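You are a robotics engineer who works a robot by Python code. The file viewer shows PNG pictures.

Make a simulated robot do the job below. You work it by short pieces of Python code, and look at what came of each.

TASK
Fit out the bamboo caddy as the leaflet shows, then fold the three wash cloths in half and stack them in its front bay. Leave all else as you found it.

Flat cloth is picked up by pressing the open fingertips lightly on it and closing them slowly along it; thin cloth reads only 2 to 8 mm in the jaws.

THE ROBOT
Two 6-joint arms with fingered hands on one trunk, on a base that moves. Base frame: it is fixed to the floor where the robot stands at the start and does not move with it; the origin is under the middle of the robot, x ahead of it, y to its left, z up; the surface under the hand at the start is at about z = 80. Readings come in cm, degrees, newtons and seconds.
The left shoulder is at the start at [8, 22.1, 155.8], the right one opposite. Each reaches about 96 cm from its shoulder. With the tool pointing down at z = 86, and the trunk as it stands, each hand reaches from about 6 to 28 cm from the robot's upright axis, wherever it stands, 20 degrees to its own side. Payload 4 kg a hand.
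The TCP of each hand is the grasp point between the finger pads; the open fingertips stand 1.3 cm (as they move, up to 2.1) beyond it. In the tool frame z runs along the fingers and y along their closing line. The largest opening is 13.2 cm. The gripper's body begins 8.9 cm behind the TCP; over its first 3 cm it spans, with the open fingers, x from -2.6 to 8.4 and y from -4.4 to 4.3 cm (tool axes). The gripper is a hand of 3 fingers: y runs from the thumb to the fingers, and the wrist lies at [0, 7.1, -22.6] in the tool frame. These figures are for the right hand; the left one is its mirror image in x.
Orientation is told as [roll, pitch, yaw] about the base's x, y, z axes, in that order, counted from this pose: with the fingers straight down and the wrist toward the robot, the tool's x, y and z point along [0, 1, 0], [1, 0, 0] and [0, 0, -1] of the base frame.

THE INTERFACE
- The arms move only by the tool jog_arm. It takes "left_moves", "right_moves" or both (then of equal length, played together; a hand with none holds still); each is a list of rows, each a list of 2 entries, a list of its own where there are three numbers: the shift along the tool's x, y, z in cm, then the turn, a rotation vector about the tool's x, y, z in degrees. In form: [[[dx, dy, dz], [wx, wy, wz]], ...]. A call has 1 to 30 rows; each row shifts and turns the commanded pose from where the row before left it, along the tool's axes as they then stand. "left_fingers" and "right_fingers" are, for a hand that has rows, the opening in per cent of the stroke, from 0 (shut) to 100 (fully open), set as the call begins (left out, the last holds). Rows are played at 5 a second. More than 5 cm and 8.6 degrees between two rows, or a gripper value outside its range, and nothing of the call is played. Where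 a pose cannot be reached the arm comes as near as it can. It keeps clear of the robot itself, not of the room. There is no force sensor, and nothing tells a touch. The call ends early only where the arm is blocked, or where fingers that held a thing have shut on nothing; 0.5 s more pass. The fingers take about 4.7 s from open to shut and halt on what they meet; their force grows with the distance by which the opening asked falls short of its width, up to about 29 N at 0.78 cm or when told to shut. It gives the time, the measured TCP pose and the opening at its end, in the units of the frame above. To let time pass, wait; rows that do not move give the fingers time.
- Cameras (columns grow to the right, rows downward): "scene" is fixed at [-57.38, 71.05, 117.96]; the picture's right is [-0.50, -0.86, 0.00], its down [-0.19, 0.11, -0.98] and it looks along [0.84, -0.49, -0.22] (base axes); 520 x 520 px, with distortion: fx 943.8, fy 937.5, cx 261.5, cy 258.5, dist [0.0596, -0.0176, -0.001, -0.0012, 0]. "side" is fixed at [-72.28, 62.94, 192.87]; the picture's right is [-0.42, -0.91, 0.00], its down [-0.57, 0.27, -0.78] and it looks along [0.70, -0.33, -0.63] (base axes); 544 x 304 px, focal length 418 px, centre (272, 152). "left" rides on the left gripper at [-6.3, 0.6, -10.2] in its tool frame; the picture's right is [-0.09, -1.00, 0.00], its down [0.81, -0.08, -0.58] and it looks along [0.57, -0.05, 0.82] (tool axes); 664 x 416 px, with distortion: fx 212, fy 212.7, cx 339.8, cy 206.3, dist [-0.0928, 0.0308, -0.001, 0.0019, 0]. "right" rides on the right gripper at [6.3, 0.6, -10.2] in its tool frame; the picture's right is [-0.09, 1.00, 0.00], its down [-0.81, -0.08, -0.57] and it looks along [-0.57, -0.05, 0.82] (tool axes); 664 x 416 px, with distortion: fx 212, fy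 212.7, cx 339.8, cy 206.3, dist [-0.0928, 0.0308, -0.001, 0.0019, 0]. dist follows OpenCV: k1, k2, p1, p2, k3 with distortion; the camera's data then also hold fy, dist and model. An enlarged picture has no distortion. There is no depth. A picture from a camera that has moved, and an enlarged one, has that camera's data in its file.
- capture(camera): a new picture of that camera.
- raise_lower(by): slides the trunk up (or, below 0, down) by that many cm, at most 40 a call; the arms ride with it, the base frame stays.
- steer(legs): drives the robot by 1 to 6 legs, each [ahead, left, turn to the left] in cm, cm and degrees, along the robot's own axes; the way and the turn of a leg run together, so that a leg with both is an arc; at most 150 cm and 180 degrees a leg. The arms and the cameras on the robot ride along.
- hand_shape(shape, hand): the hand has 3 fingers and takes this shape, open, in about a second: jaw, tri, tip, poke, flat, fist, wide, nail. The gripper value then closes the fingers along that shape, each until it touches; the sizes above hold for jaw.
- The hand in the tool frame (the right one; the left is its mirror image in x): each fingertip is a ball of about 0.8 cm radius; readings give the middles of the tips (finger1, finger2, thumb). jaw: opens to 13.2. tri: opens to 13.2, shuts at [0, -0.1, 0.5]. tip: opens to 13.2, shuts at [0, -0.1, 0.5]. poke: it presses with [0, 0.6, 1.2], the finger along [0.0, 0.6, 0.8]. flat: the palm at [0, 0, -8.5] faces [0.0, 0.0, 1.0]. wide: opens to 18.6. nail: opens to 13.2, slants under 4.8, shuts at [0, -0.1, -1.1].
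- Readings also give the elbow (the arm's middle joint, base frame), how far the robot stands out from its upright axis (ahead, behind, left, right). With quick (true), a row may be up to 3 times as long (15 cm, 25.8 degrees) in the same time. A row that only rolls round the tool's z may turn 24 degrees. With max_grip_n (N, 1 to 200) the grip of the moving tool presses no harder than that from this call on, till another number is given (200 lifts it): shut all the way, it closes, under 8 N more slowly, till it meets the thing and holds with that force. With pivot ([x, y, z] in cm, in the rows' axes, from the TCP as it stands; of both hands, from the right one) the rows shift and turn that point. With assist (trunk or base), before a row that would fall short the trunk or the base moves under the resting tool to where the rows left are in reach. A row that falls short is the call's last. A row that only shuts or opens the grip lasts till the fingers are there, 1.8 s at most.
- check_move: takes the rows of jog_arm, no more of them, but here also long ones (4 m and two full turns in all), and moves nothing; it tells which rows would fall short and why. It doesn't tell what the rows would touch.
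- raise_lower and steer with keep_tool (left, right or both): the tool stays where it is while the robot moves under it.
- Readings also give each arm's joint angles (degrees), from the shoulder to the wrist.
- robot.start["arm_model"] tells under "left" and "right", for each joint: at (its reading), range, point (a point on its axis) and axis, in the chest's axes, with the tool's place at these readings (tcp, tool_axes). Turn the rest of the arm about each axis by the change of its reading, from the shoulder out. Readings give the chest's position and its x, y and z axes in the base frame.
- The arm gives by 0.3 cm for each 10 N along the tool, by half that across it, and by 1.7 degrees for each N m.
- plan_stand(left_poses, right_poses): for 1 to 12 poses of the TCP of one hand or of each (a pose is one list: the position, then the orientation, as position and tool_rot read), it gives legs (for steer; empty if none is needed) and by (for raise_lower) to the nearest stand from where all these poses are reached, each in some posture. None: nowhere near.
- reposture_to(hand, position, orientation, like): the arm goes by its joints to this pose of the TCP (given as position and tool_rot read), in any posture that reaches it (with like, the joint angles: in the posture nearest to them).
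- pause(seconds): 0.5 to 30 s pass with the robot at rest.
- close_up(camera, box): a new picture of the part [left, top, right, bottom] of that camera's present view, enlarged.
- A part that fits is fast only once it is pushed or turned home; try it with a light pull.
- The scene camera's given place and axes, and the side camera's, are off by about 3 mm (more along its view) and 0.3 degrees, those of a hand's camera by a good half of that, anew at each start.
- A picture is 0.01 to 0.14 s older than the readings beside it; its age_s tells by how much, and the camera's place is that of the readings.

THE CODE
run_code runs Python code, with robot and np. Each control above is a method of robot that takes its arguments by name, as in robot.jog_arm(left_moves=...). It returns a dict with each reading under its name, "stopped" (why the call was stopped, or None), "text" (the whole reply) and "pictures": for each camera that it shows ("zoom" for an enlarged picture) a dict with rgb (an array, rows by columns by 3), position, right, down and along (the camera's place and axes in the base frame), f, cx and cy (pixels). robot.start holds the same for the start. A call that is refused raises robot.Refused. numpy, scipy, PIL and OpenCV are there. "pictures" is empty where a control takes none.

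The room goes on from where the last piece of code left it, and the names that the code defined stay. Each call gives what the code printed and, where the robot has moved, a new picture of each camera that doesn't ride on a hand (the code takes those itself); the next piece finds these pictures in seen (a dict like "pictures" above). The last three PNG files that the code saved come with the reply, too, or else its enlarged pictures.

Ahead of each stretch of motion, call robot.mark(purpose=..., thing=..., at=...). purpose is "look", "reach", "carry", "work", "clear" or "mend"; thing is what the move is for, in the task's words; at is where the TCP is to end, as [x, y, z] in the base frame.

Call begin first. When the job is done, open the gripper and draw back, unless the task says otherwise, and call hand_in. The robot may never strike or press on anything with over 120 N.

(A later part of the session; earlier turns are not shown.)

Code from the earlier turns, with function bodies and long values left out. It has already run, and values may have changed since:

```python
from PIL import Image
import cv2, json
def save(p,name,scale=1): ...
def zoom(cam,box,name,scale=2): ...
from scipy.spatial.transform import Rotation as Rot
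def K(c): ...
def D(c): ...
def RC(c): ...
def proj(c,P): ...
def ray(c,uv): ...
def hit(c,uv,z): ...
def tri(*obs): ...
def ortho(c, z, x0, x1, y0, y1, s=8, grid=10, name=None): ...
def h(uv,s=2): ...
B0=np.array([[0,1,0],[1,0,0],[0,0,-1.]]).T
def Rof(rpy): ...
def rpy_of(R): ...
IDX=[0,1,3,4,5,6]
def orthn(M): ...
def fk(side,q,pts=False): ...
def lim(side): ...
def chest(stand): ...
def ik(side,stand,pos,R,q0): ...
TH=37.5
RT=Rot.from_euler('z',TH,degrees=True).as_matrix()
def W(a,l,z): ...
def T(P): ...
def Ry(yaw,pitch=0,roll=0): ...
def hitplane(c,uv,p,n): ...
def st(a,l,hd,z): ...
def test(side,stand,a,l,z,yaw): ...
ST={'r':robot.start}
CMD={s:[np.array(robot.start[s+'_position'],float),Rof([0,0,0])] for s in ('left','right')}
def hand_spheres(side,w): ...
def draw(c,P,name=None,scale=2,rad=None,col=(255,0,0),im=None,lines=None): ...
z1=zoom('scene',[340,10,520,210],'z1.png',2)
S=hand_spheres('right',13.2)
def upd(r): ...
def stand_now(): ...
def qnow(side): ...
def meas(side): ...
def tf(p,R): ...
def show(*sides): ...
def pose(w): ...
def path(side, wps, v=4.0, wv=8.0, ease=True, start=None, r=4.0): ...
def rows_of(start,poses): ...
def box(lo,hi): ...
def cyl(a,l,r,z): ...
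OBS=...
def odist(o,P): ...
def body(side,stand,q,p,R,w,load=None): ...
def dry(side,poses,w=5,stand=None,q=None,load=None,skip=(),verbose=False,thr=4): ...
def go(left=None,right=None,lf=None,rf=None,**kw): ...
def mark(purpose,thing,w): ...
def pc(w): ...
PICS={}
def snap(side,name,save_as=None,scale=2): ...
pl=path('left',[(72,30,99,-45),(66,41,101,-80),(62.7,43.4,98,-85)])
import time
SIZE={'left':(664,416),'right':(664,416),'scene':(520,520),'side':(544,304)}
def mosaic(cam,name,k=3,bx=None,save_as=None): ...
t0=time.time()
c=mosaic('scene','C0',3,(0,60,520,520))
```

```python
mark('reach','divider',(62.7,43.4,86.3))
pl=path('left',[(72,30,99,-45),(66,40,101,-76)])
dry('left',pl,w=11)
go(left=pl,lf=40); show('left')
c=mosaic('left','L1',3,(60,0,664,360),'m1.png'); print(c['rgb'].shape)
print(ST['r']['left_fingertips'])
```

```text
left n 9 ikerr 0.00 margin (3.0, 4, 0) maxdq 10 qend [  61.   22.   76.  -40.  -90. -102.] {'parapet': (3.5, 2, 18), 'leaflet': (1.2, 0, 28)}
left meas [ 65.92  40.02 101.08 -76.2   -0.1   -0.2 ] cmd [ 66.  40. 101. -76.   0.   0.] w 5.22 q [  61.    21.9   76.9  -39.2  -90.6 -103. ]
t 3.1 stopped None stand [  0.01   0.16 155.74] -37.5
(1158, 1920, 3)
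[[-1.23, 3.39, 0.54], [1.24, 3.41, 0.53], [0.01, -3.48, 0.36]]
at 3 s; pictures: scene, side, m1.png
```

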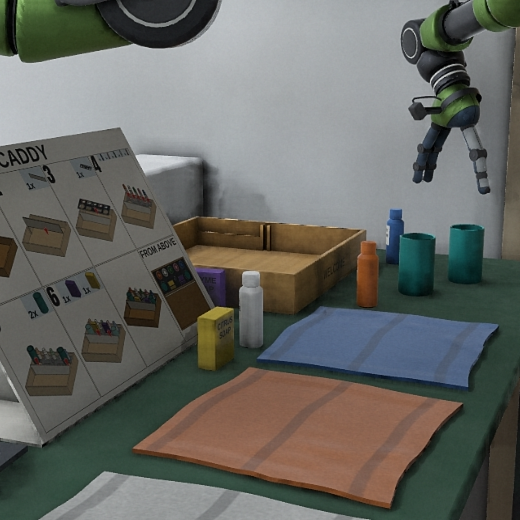

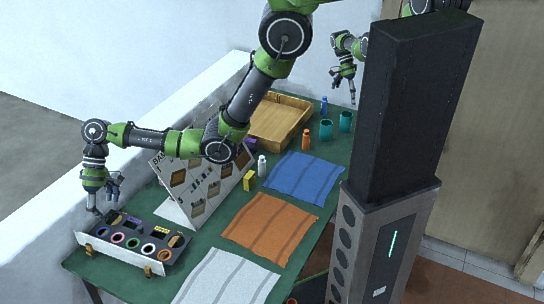

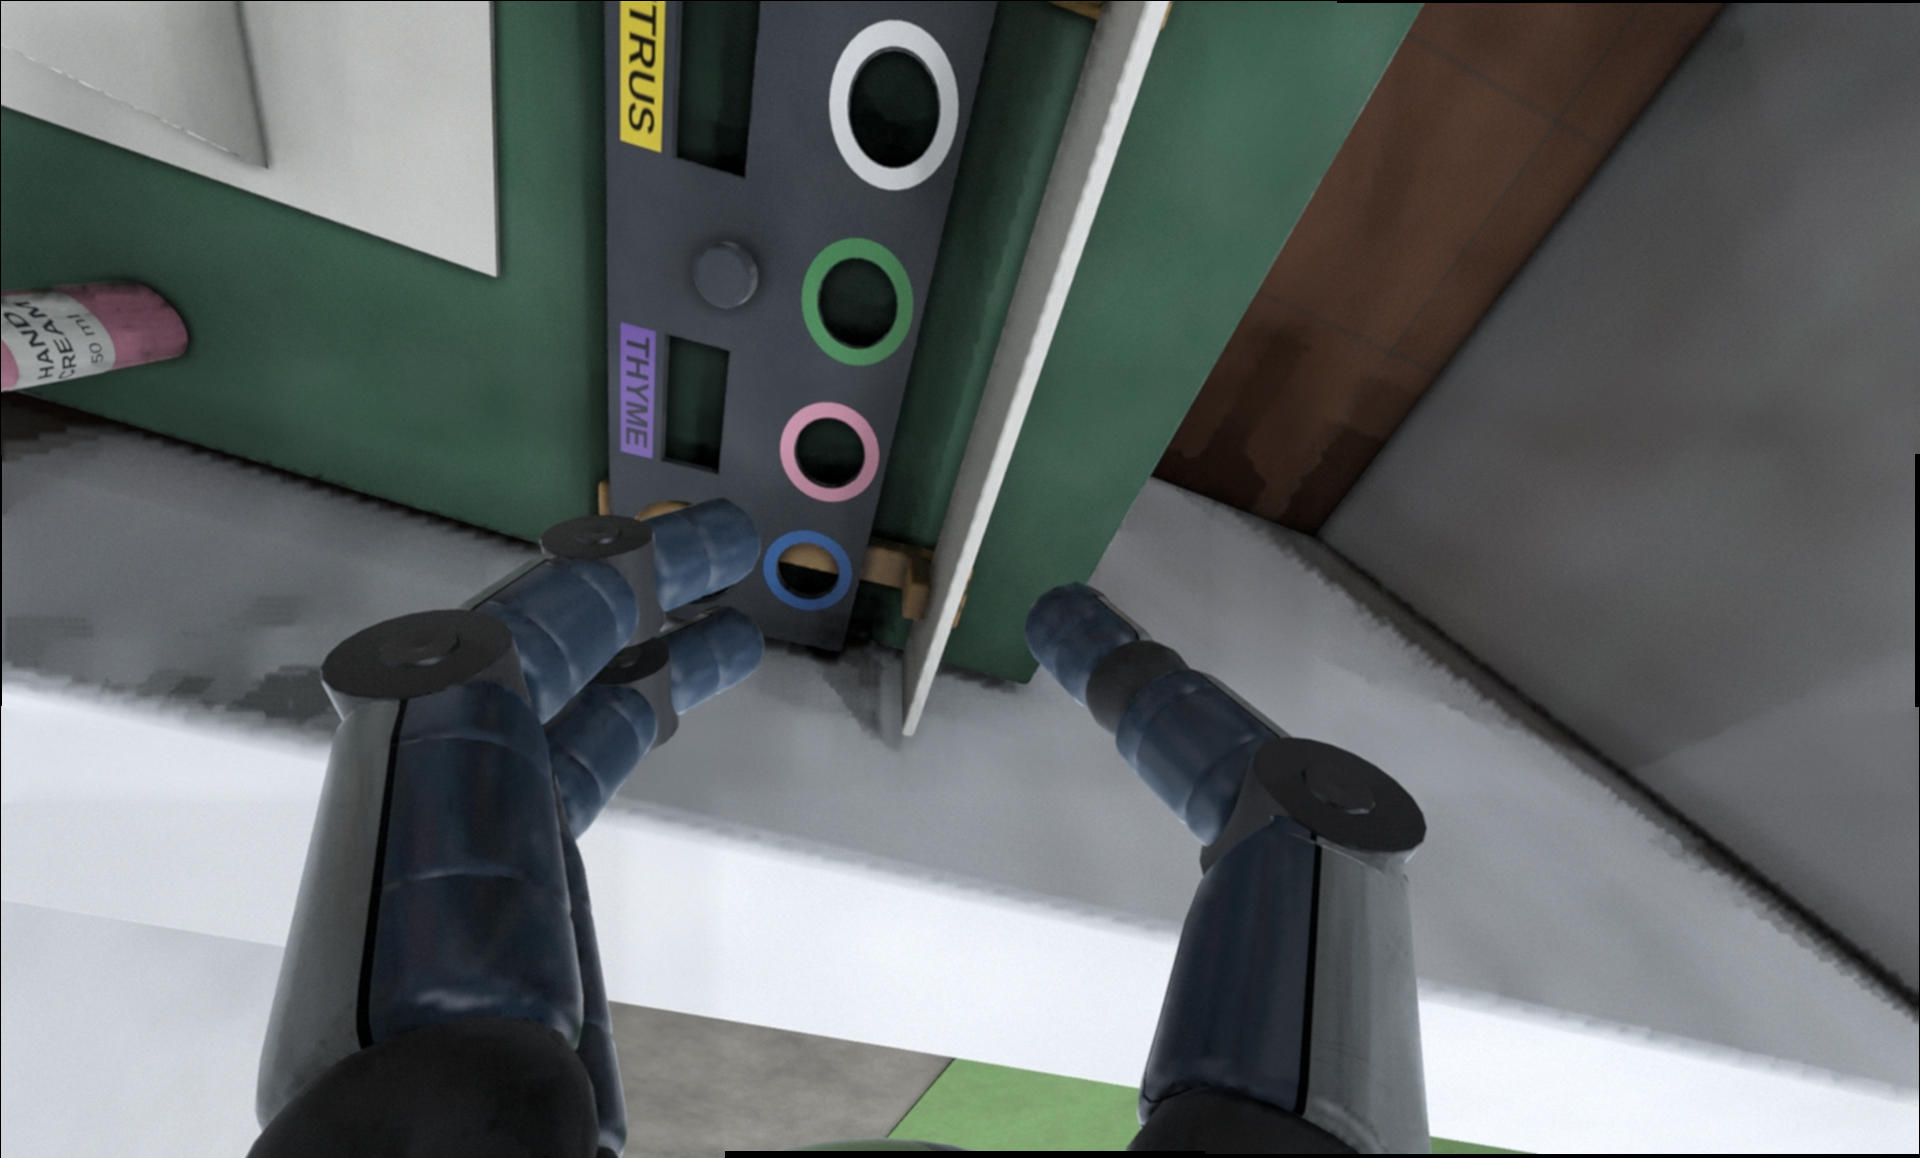

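```python
def top(c,z,a0,a1,l0,l1,s=20,grid=2,name=None,lab=2):
    As=np.arange(a1,a0,-1/s); Ls=np.arange(l1,l0,-1/s)
    A,Lg=np.meshgrid(As,Ls,indexing='ij'); uv=proj(c,np.stack([A,Lg,np.full_like(A,z)],-1)@RT.T)
    uv=np.nan_to_num(uv,nan=-10).clip(-1e4,1e4).astype('float32')
    im=cv2.remap(np.array(c['rgb']).astype('uint8'),uv[...,0],uv[...,1],cv2.INTER_CUBIC)
    if grid:
        ov=im.copy()
        for x in np.arange(np.ceil(a0/grid)*grid,a1,grid):
            r=int(round((a1-x)*s)); cv2.line(ov,(0,r),(im.shape[1],r),(255,255,0),1)
        for y in np.arange(np.ceil(l0/grid)*grid,l1,grid):
            r=int(round((l1-y)*s)); cv2.line(ov,(r,0),(r,im.shape[0]),(255,255,0),1)
        im=cv2.addWeighted(ov,.22,im,.78,0)
        for x in np.arange(np.ceil(a0/grid)*grid,a1,grid): cv2.putText(im,'%g'%x,(2,int(round((a1-x)*s))-2),0,0.4,(255,60,60),1)
        for y in np.arange(np.ceil(l0/grid)*grid,l1,grid): cv2.putText(im,'%g'%y,(int(round((l1-y)*s))+2,12),0,0.4,(255,60,60),1)
    if name: Image.fromarray(im).save(name)
    return im
def hcat(ims,name):
    H=max(i.shape[0] for i in ims); Image.fromarray(np.hstack([np.pad(i,((0,H-i.shape[0]),(0,4),(0,0))) for i in ims])).save(name)
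hcat([top(PICS[n],81.8,44,84,22,42,s=25) for n in ('L0','L1','S0')],'o.png')
P=PICS
for n,a,b in [('div top far',(647,964),(908,734)),('foot',(637,419),(497,276)),('thyme lab',(716,548),(621,323)),('thyme2',(604,614),(620,452)),('citrus',(858,459),(620,141)),('citrus2',(872,487),(660,151)),('strut',(549,175),(268,167))]:
    X,e=tri((P['L0'],a),(P['L1'],b)); print(n,T(X),e)
X,e=tri((P['S0'],(361,868)),(P['L1'],(725,276))); print('knob top',T(X),e)
```

```text
div top far [79.41 45.03 87.91] [0.02 0.02]
foot [67.54 22.61 80.23] [0.08 0.08]
thyme lab [67.14 28.29 82.1 ] [0.04 0.04]
thyme2 [72.51 28.67 82.03] [0.01 0.01]
citrus [61.24 27.74 82.05] [0.07 0.07]
citrus2 [61.06 29.12 82.02] [0.08 0.08]
strut [66.58 14.34 80.28] [0.07 0.07]
knob top [63.6  32.24 84.41] [0.28 0.28]
at 3 s; pictures: o.png
```

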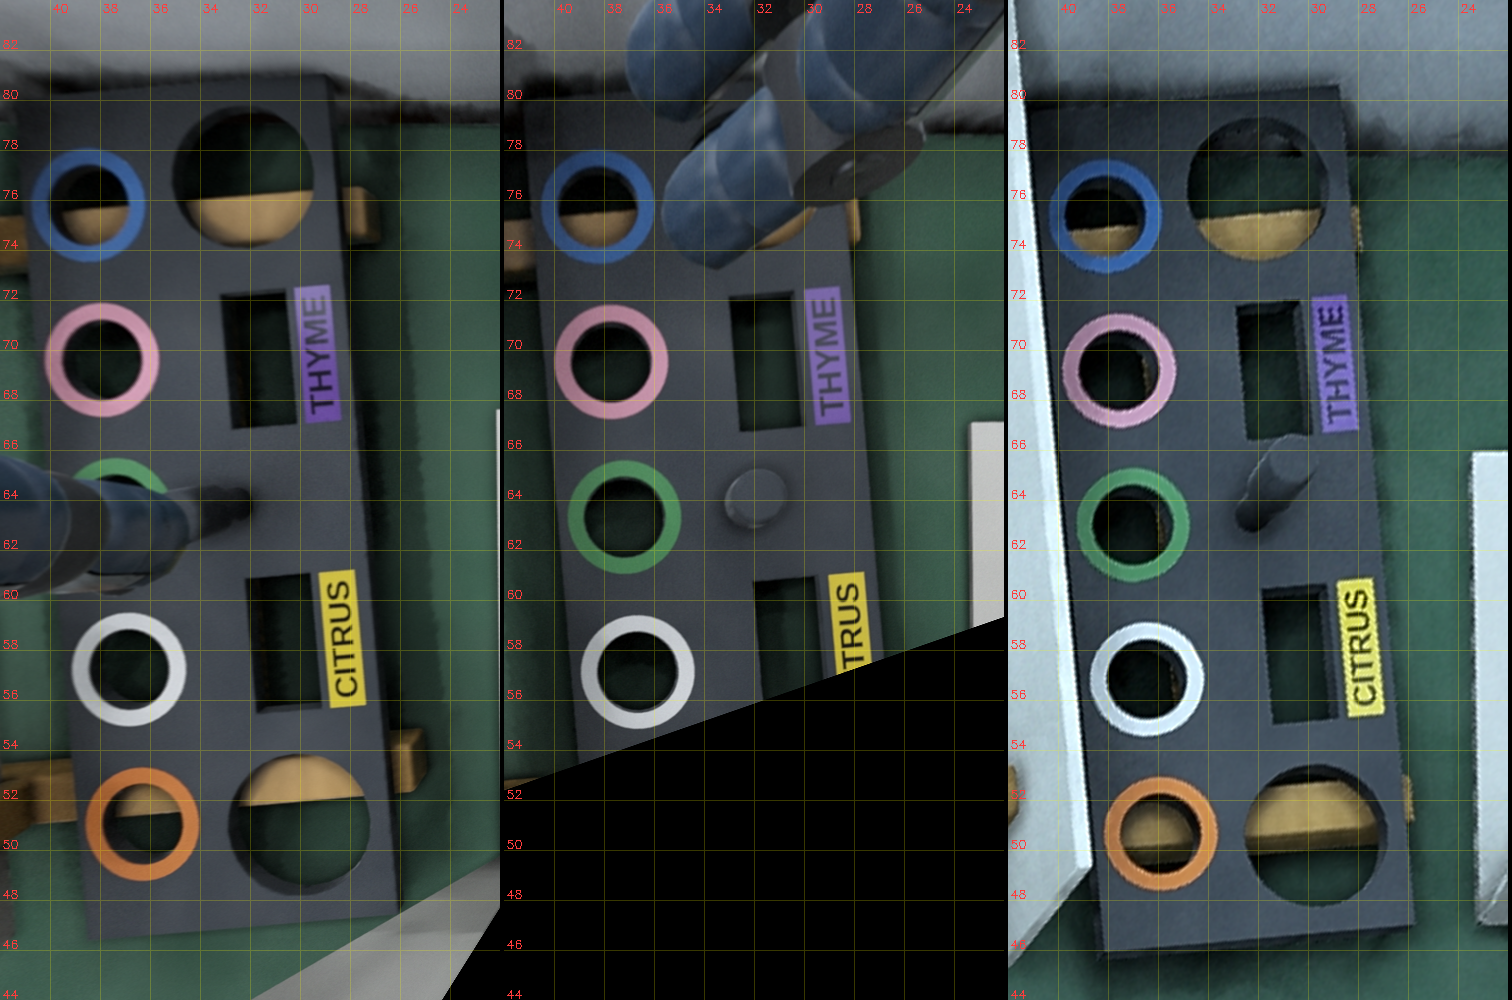

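```python
from scipy.ndimage import map_coordinates, gaussian_filter1d
PRM={}; PRI={}; FEAT={}; OBSV={}
def par(n,v,s=1.0): PRM[n]=float(v); PRI[n]=(float(v),s)
for cam in ('left','right','scene','side'):
    for i in range(6): par(f'{cam}.{i}',0,(.17 if cam in CMD else (.6 if i==2 else .35)))
class Rec(dict):
    def __init__(s,d): s.d=d; s.used=set()
    def __getitem__(s,k): s.used.add(k); return s.d[k]
def CC(n,p=None):
    p=PRM if p is None else p; c=PICS[n]; cam=c['cam']; d=np.array([p[f'{cam}.{i}'] for i in range(6)])
    if cam in CMD:
        if f'{n}.0' not in PRM:
            for i in range(6): par(f'{n}.{i}',0,.06 if i<3 else .1)
        d=d+np.array([p[f'{n}.{i}'] for i in range(6)])
    R=RC(c); R2=Rot.from_rotvec(d[3:],degrees=True).as_matrix()@R; o=dict(c)
    o.update(position=c['position']+R.T@d[:3],right=R2[0],down=R2[1],along=R2[2]); return o
def seg(a,b,n=24,m=.06): a=np.array(a,float);b=np.array(b,float); return a+(b-a)*np.linspace(m,1-m,n)[:,None]
def circ(x,y,z,r,n=32,t0=0,t1=360): t=np.radians(np.linspace(t0,t1,n,endpoint=False)); return np.stack([x+r*np.cos(t),y+r*np.sin(t),np.full(n,z)],1)
def frame(p,o):
    # object frame: X to the right, Y to the back when yaw=0 (table frame), tilts rx, ry
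    R=RT@Rot.from_euler('z',p[o+'.yaw']-90,degrees=True).as_matrix()@Rot.from_euler('xy',[p[o+'.rx'],p[o+'.ry']],degrees=True).as_matrix()
    return W(p[o+'.a'],p[o+'.l'],p[o+'.z']),R
def place(o,a,l,z,yaw,s=1.,sr=.02,sz=None):
    par(o+'.a',a,s);par(o+'.l',l,s);par(o+'.z',z,sz or s);par(o+'.yaw',yaw,3);par(o+'.rx',0,sr);par(o+'.ry',0,sr)
def on(o,fn):
    def f(p,c): t,R=frame(p,o); return fn(p)@R.T+t
    return f
def finger_mask(c,uv,pad=.25):
    if 'tool' not in c: return np.zeros(len(uv),bool)
    S=hand_spheres(c['cam'],c.get('w',5)); S=S[:24]; p,R=c['tool']; X=S[:,:3]@R.T+p; m=np.zeros(len(uv),bool)
    for x,r in zip(X,S[:,3]):
        d=(x-c['position'])@c['along']
        if d>1.5: m|=np.linalg.norm(uv-proj(c,x),axis=1)<(r+pad)*c['f']/d
    return m
def grab(n,fs,w=6,thr=4,mask=True,pol=0,sig=.7):
    c=CC(n); im=np.array(c['rgb'],'float32')
    for f in fs:
        X=FEAT[f](PRM,c); uv=proj(c,X); tg=np.gradient(uv,axis=0); tg/=np.linalg.norm(tg,axis=1)[:,None]; nn=np.stack([-tg[:,1],tg[:,0]],1)
        ok=np.isfinite(uv).all(1)&np.isfinite(nn).all(1)&(uv[:,0]>w+14)&(uv[:,1]>w+14)&(uv[:,0]<im.shape[1]-w-14)&(uv[:,1]<im.shape[0]-w-14)
        if mask: ok&=~finger_mask(c,uv)
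        out=[]; s=np.arange(-w-3,w+3.01,.5)
        for i in np.where(ok)[0]:
            G=uv[i]+s[:,None,None]*nn[i]+np.arange(-3,4)[None,:,None]*tg[i]
            pr=np.stack([map_coordinates(im[...,k],[G[...,1],G[...,0]],order=1).mean(1) for k in range(3)],1)
            if pr.max(1).min()<.5: continue
            gg=gaussian_filter1d(pr,2,axis=0,order=1)*2; g=np.linalg.norm(gg,axis=1)
            if pol: g=g*(np.sign(gg.sum(1))==pol)
            j=6+np.argmax((g*np.exp(-.5*(s/w)**2))[6:-6]); 
            while 0<j<len(s)-1 and (g[j+1]>g[j] or g[j-1]>g[j]): j+=1 if g[j+1]>g[j] else -1
            if not 5<j<len(s)-6 or g[j]<thr: continue
            d=s[j]+.25*(g[j-1]-g[j+1])/(g[j-1]-2*g[j]+g[j+1]-1e-9)
            out.append((i,*(uv[i]+d*nn[i]),*nn[i]))
        if len(out)>=4: OBSV[n,f]=(np.array(out),sig)
        else: OBSV.pop((n,f),None)
def pick(n,f,uv,i=0,sig=1.5):
    OBSV[n,f]=(np.array([(i,uv[0],uv[1],1,0),(i,uv[0],uv[1],0,1)],float),sig)
def resid1(key,p,c):
    o,sig=OBSV[key]; uv=proj(c,FEAT[key[1]](p,c)[o[:,0].astype(int)])
    return np.nan_to_num(((uv-o[:,1:3])*o[:,3:5]).sum(1),nan=50)
def solve(pics=None,it=6,free=None,rep=()):
    keys=[k for k in OBSV if pics is None or k[0] in pics]; dep={}; cdep={}
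    for n in {k[0] for k in keys}:
        CC(n); r=Rec(PRM); CC(n,r); cdep[n]=set(r.used)
    for k in keys:
        r=Rec(PRM); resid1(k,r,CC(k[0])); dep[k]=set(r.used)
    names=sorted(set().union(*dep.values(),*cdep.values())); names=[n for n in names if free is None or free(n)]; ix={n:i for i,n in enumerate(names)}
    for _ in range(it):
        H=np.diag([1/PRI[n][1]**2 for n in names]); b=np.array([(PRM[n]-PRI[n][0])/PRI[n][1]**2 for n in names])
        cams={n:CC(n) for n in cdep}; dc={}
        for n in cdep:
            for m in cdep[n]:
                if m in ix: PRM[m]+=1e-3; dc[n,m]=CC(n); PRM[m]-=1e-3
        for k in keys:
            c=cams[k[0]]; r=resid1(k,PRM,c); sig=OBSV[k][1]; J=[];I=[]
            for m in dep[k]|cdep[k[0]]:
                if m in ix:
                    PRM[m]+=1e-3; J.append((resid1(k,PRM,dc.get((k[0],m),c))-r)/1e-3); PRM[m]-=1e-3; I.append(ix[m])
            if not I: continue
            J=np.array(J).T; wt=min(1,5/len(r))/sig**2/(1+(r/(2*sig))**2)
            H[np.ix_(I,I)]+=J.T@(J*wt[:,None]); b[I]+=J.T@(wt*r)
        d=np.linalg.solve(H,-b)
        for n in names: PRM[n]+=d[ix[n]]
    global SD; SD=dict(zip(names,np.sqrt(np.diag(np.linalg.inv(H)))))
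    if rep: report(*rep)
def report(*pre):
    for q in pre: print(q,' '.join('%s=%.2f(%.2f)'%(n[len(q)+1:],PRM[n],SD.get(n,0)) for n in PRM if n.startswith(q+'.')))
def resids(n):
    c=CC(n); print(n,' '.join('%s:%d,%.1f/%.1f'%(k[1],len(r),np.median(r),np.median(abs(r))) for k in OBSV if k[0]==n for r in [resid1(k,PRM,c)]))
def overlay(n,fs=None,name='o.png',crop=None,scale=1,dots=True):
    c=CC(n); im=cv2.resize(np.array(c['rgb']).astype('uint8'),None,fx=scale,fy=scale,interpolation=cv2.INTER_CUBIC)
    g=lambda uv: np.round(((uv+.5)*scale-.5)*8).astype('int32')
    for f in fs or [k[1] for k in OBSV if k[0]==n]:
        uv=proj(c,FEAT[f](PRM,c)); uv=uv[np.isfinite(uv).all(1)]; uv=uv[abs(uv).max(1)<6000]
        if len(uv)>1: cv2.polylines(im,[g(uv)],False,(255,0,0),1,cv2.LINE_AA,3)
        elif len(uv): cv2.circle(im,tuple(g(uv[0]).tolist()),32,(255,0,0),1,cv2.LINE_AA,3)
        if dots and (n,f) in OBSV:
            for o in OBSV[n,f][0]: cv2.circle(im,tuple(g(o[1:3]).tolist()),8,(0,255,255),-1,cv2.LINE_AA,3)
    if crop: im=im[int(crop[1]*scale):int(crop[3]*scale),int(crop[0]*scale):int(crop[2]*scale)]
    if name: Image.fromarray(im).save(name)
    return im
PICS['L0']['w']=13.2;PICS['R0']['w']=13.2;PICS['L1']['w']=5.3
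for k,v in dict(L=33.3,W=12.4,ry=3.4,sp=6.16,ro=2.23,ri=1.6,cx=12.95,cy=-2.1,cr=2.8,sx=5.7,sy=-2.1,sw=5.45,sd=2.6,ly=-4.45,lw=5.4,ld=1.4,ky=-2.1,kr=1.05,kh=3.2).items(): par('P.'+k,v,.5)
COL=['orange','white','green','pink','blue']
def plate_feats(o):
    F={}
    for i,cn in enumerate(COL):
        F['ro_'+cn]=lambda p,i=i: circ((i-2)*p['P.sp'],p['P.ry'],0,p['P.ro'])
        F['ri_'+cn]=lambda p,i=i: circ((i-2)*p['P.sp'],p['P.ry'],0,p['P.ri'])
    for s,sn in ((-1,'L'),(1,'R')):
        F['cup'+sn]=lambda p,s=s: circ(s*p['P.cx'],p['P.cy'],0,p['P.cr'])
        F['e'+sn]=lambda p,s=s: seg((s*p['P.L']/2,-p['P.W']/2,0),(s*p['P.L']/2,p['P.W']/2,0))
        F['e'+('B' if s>0 else 'F')]=lambda p,s=s: seg((-p['P.L']/2,s*p['P.W']/2,0),(p['P.L']/2,s*p['P.W']/2,0),48,.03)
        for t,tn in ((-1,'0'),(1,'1')):
            for nm,y,w,d in (('lab','P.ly','P.lw','P.ld'),('slot','P.sy','P.sw','P.sd')):
                F[nm+sn+'h'+tn]=lambda p,s=s,t=t,y=y,w=w,d=d: seg((s*p['P.sx']-p[w]/2,p[y]+t*p[d]/2,0),(s*p['P.sx']+p[w]/2,p[y]+t*p[d]/2,0),10,.1)
                F[nm+sn+'v'+tn]=lambda p,s=s,t=t,y=y,w=w,d=d: seg((s*p['P.sx']+t*p[w]/2,p[y]-p[d]/2,0),(s*p['P.sx']+t*p[w]/2,p[y]+p[d]/2,0),6,.2)
    F['knob']=lambda p: circ(0,p['P.ky'],p['P.kh'],p['P.kr'])
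    for k,fn in F.items(): FEAT[o+'_'+k]=on(o,fn)
    return [o+'_'+k for k in F]
place('p0',63.6,33.9,82.0,95.0); PF=plate_feats('p0')
sel=lambda fs,*pat: [f for f in fs if any(q in f for q in pat)]
for w in (12,5):
    for n in ('L0','L1','S0'): grab(n,sel(PF,'_ro_') if w>8 else sel(PF,'_ro_','_ri_','_lab'),w=w if n!='S0' else w/1.5)
    solve()
report('p0','P','left','side')
for n in ('L0','L1','S0'): resids(n)
overlay('L0',PF,'o1.png',(400,100,1543,1000),1.3); overlay('L1',PF,'o2.png',(500,0,1250,760),1.5); overlay('S0',PF,'o3.png',(60,760,620,1100),2.5)
```

```text
p0 a=63.72(0.13) l=33.98(0.35) z=82.16(0.20) yaw=94.96(0.14) rx=-0.00(0.02) ry=0.00(0.02)
P L=33.30(0.00) W=12.40(0.00) ry=3.43(0.33) sp=6.16(0.02) ro=2.25(0.01) ri=1.60(0.01) cx=12.95(0.00) cy=-2.10(0.00) cr=2.80(0.00) sx=5.66(0.02) sy=-2.10(0.00) sw=5.45(0.00) sd=2.60(0.00) ly=-4.46(0.33) lw=5.38(0.02) ld=1.23(0.01) ky=-2.10(0.00) kr=1.05(0.00) kh=3.20(0.00)
left 0=0.04(0.12) 1=0.11(0.14) 2=0.04(0.15) 3=0.10(0.10) 4=-0.17(0.11) 5=-0.07(0.12)
side 0=0.19(0.31) 1=0.18(0.32) 2=-0.04(0.49) 3=-0.18(0.14) 4=0.03(0.13) 5=-0.24(0.15)
L0 p0_ro_orange:32,-0.1/0.1 p0_ro_white:32,-0.3/0.3 p0_ro_green:11,0.1/0.1 p0_ro_pink:32,-0.2/0.2 p0_ro_blue:32,-0.1/0.1 p0_ri_orange:32,-0.0/0.1 p0_ri_white:32,0.2/0.2 p0_ri_green:8,0.1/0.2 p0_ri_pink:32,0.3/0.3 p0_ri_blue:30,0.2/0.2 p0_labLh0:6,-0.1/0.7 p0_labLv0:5,0.1/0.1 p0_labLv1:6,0.0/0.1 p0_labRh0:6,0.8/1.1 p0_labRv0:6,0.0/0.2 p0_labRv1:5,0.1/0.1
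L1 p0_ro_white:32,0.1/0.1 p0_ro_green:32,0.2/0.2 p0_ro_pink:32,-0.1/0.1 p0_ro_blue:29,-0.0/0.1 p0_ri_white:30,-0.0/0.1 p0_ri_green:28,0.1/0.2 p0_ri_pink:29,0.1/0.1 p0_ri_blue:29,-0.0/0.2 p0_labLh0:5,0.6/0.8 p0_labLh1:7,-0.0/0.0 p0_labLv1:4,-0.1/0.1 p0_labRh0:8,-1.8/1.8 p0_labRv0:5,-0.1/0.2 p0_labRh1:10,0.0/0.1 p0_labRv1:5,-0.1/0.1
S0 p0_ro_orange:24,-0.1/1.1 p0_ro_white:25,0.1/1.1 p0_ro_green:25,0.2/1.2 p0_ro_pink:25,0.5/1.1 p0_ro_blue:26,0.3/1.2 p0_ri_orange:29,-0.3/1.3 p0_ri_white:26,-0.5/1.3 p0_ri_green:25,-0.3/0.8 p0_ri_pink:28,-0.5/1.1 p0_ri_blue:26,-0.5/1.3 p0_labLh0:10,0.0/0.0 p0_labRh0:10,-0.2/0.2 p0_labRv1:4,2.1/2.1
at 3 s; pictures: o1.png, o2.png, o3.png
```

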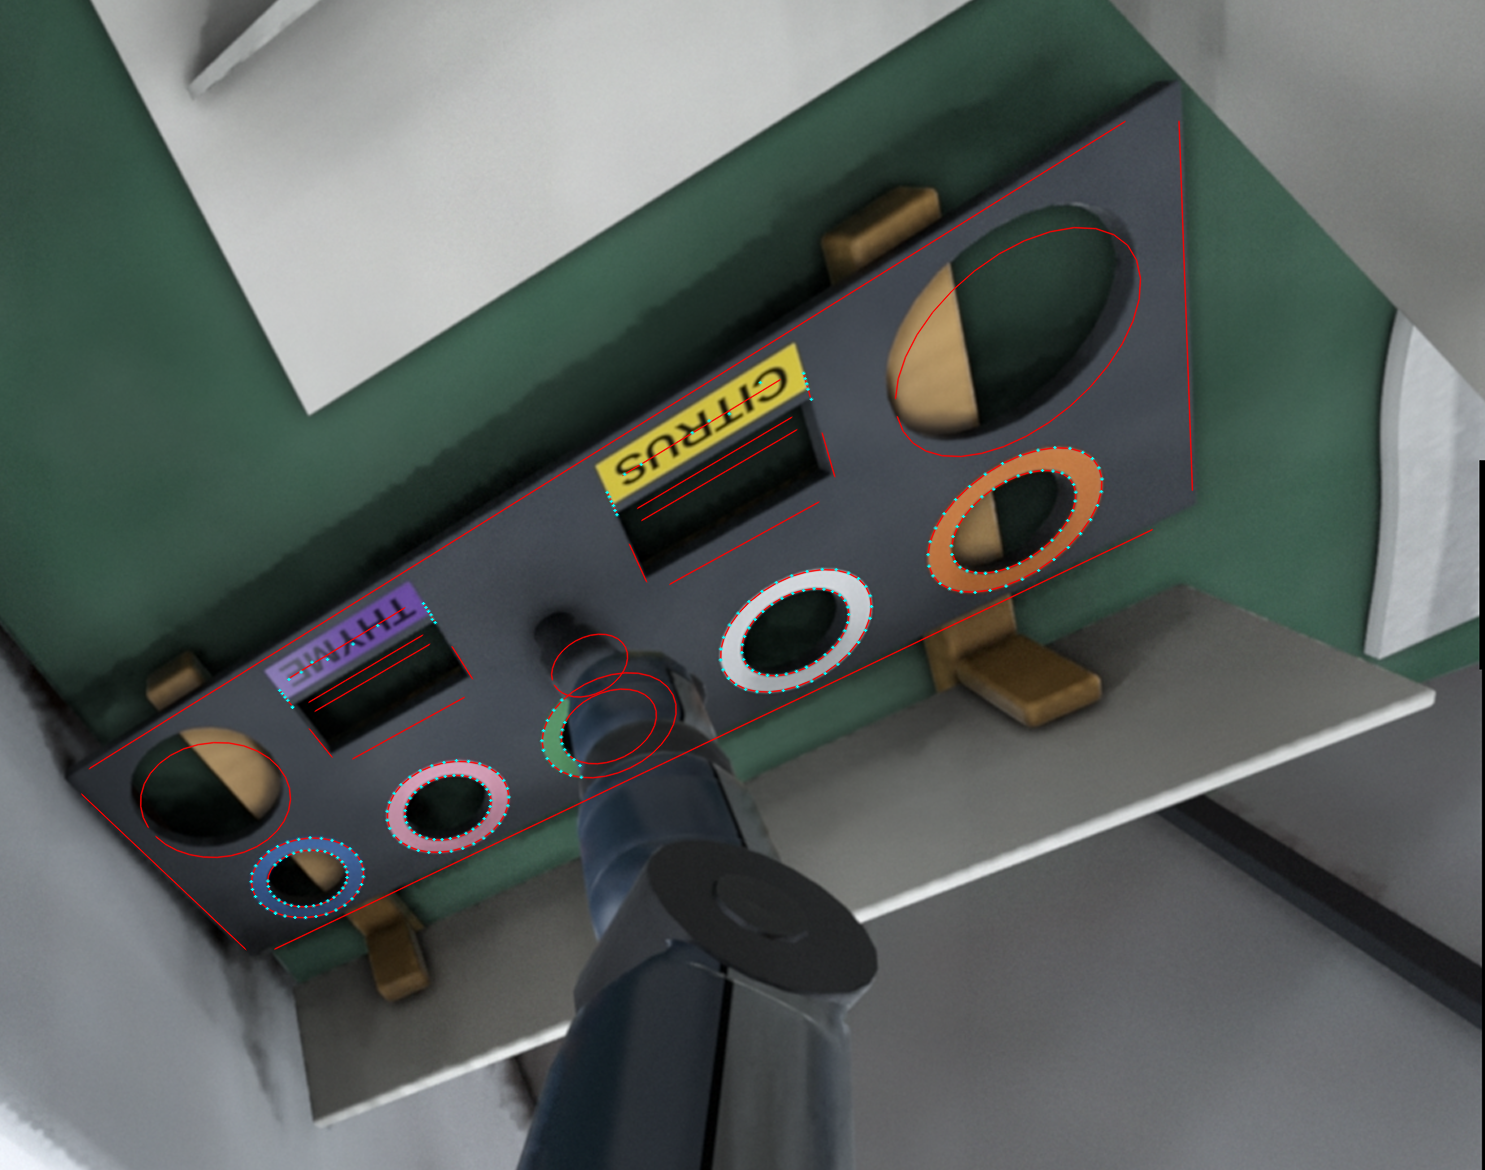

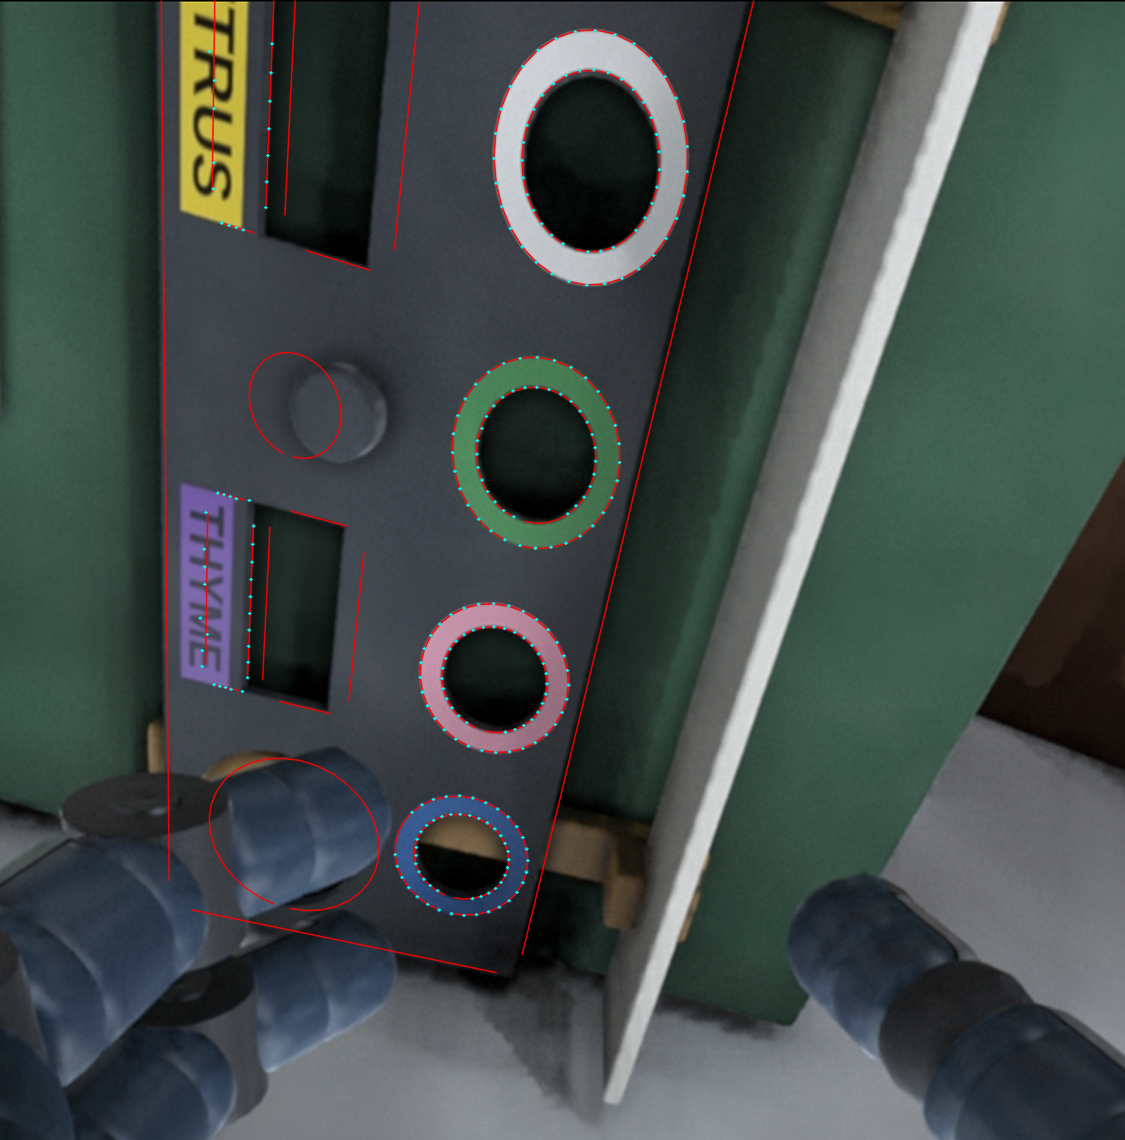

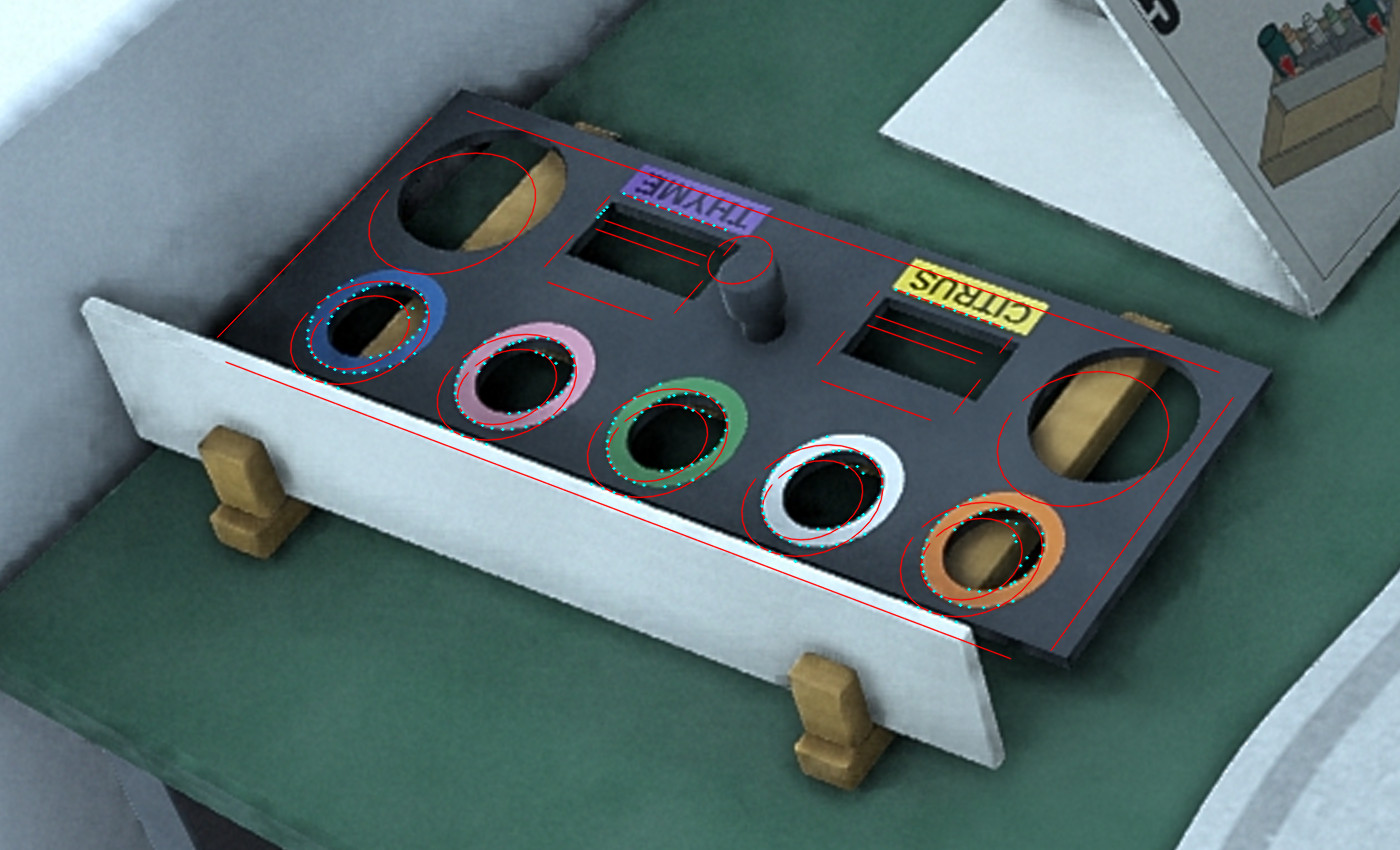

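```python
def drop(n=None,pat=''):
    for k in list(OBSV):
        if (n is None or k[0]==n) and pat in k[1]: del OBSV[k]
drop('S0'); drop(None,'lab')
for k,v in dict(ly=-5.15,ld=1.4,sy=-2.75,cy=-2.75,ky=-1.5,kh=2.9,kr=1.0,W=12.5,L=33.4).items(): par('P.'+k,v,.5)
par('P.ry',3.35,.5)
for i,(cn,uv) in enumerate(zip(COL,[(457.5,980),(393.5,956),(331,933),(270,910.5),(211,887.5)])):
    FEAT['p0_c_'+cn]=on('p0',lambda p,i=i: np.array([[(i-2)*p['P.sp'],p['P.ry'],0]])); pick('S0','p0_c_'+cn,uv)
FEAT['p0_kc']=on('p0',lambda p: np.array([[0,p['P.ky'],p['P.kh']]])); pick('S0','p0_kc',(360,869)); pick('L1','p0_kc',(723,276),sig=2)
FEAT['p0_kb']=on('p0',lambda p: np.array([[0,p['P.ky'],0]])); pick('L0','p0_kb',(828,585),sig=2)
solve()
for n in ('L0','L1','S0'): grab(n,sel(PF,'_ro_','_ri_','_lab'),w=4 if n!='S0' else 2.5)
solve()
# divider: frame at the middle of its top face
par('D.L',33.5,.5);par('D.t',.55,.2);par('D.h',7.2,.5); place('d0',62.75,43.45,87.95,95)
def div_feats(o):
    F={}
    for s,sn in ((-1,'f'),(1,'b')):
        F['top'+sn]=lambda p,s=s: seg((-p['D.L']/2,s*p['D.t']/2,0),(p['D.L']/2,s*p['D.t']/2,0),60,.02)
        F['bot'+sn]=lambda p,s=s: seg((-p['D.L']/2,s*p['D.t']/2,-p['D.h']),(p['D.L']/2,s*p['D.t']/2,-p['D.h']),60,.02)
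        for t,tn in ((-1,'L'),(1,'R')):
            F['end'+tn+sn]=lambda p,s=s,t=t: seg((t*p['D.L']/2,s*p['D.t']/2,0),(t*p['D.L']/2,s*p['D.t']/2,-p['D.h']),16,.08)
    for k,fn in F.items(): FEAT[o+'_'+k]=on(o,fn)
    return [o+'_'+k for k in F]
DF=div_feats('d0')
report('p0','P','left','side')
overlay('L0',PF+DF,'o1.png',(400,100,1543,1000),1.3); overlay('L1',PF+DF,'o2.png',(500,0,1250,760),1.5); overlay('S0',PF+DF,'o3.png',(60,760,620,1100),2.5)
```

```text
p0 a=63.53(0.13) l=34.00(0.30) z=81.90(0.20) yaw=95.03(0.14) rx=-0.00(0.02) ry=-0.00(0.02)
P L=33.40(0.00) W=12.50(0.00) ry=3.37(0.28) sp=6.20(0.02) ro=2.26(0.01) ri=1.61(0.01) cx=12.95(0.00) cy=-2.75(0.00) cr=2.80(0.00) sx=5.70(0.02) sy=-2.75(0.00) sw=5.45(0.00) sd=2.60(0.00) ly=-5.23(0.28) lw=5.43(0.02) ld=1.43(0.01) ky=-1.42(0.28) kr=1.00(0.00) kh=2.71(0.17)
left 0=0.09(0.12) 1=-0.04(0.14) 2=-0.03(0.15) 3=0.01(0.09) 4=-0.14(0.11) 5=0.02(0.12)
side 0=-0.12(0.30) 1=-0.01(0.28) 2=0.03(0.48) 3=0.09(0.11) 4=0.08(0.12) 5=-0.15(0.13)
at 3 s; pictures: o1.png, o2.png, o3.png
```

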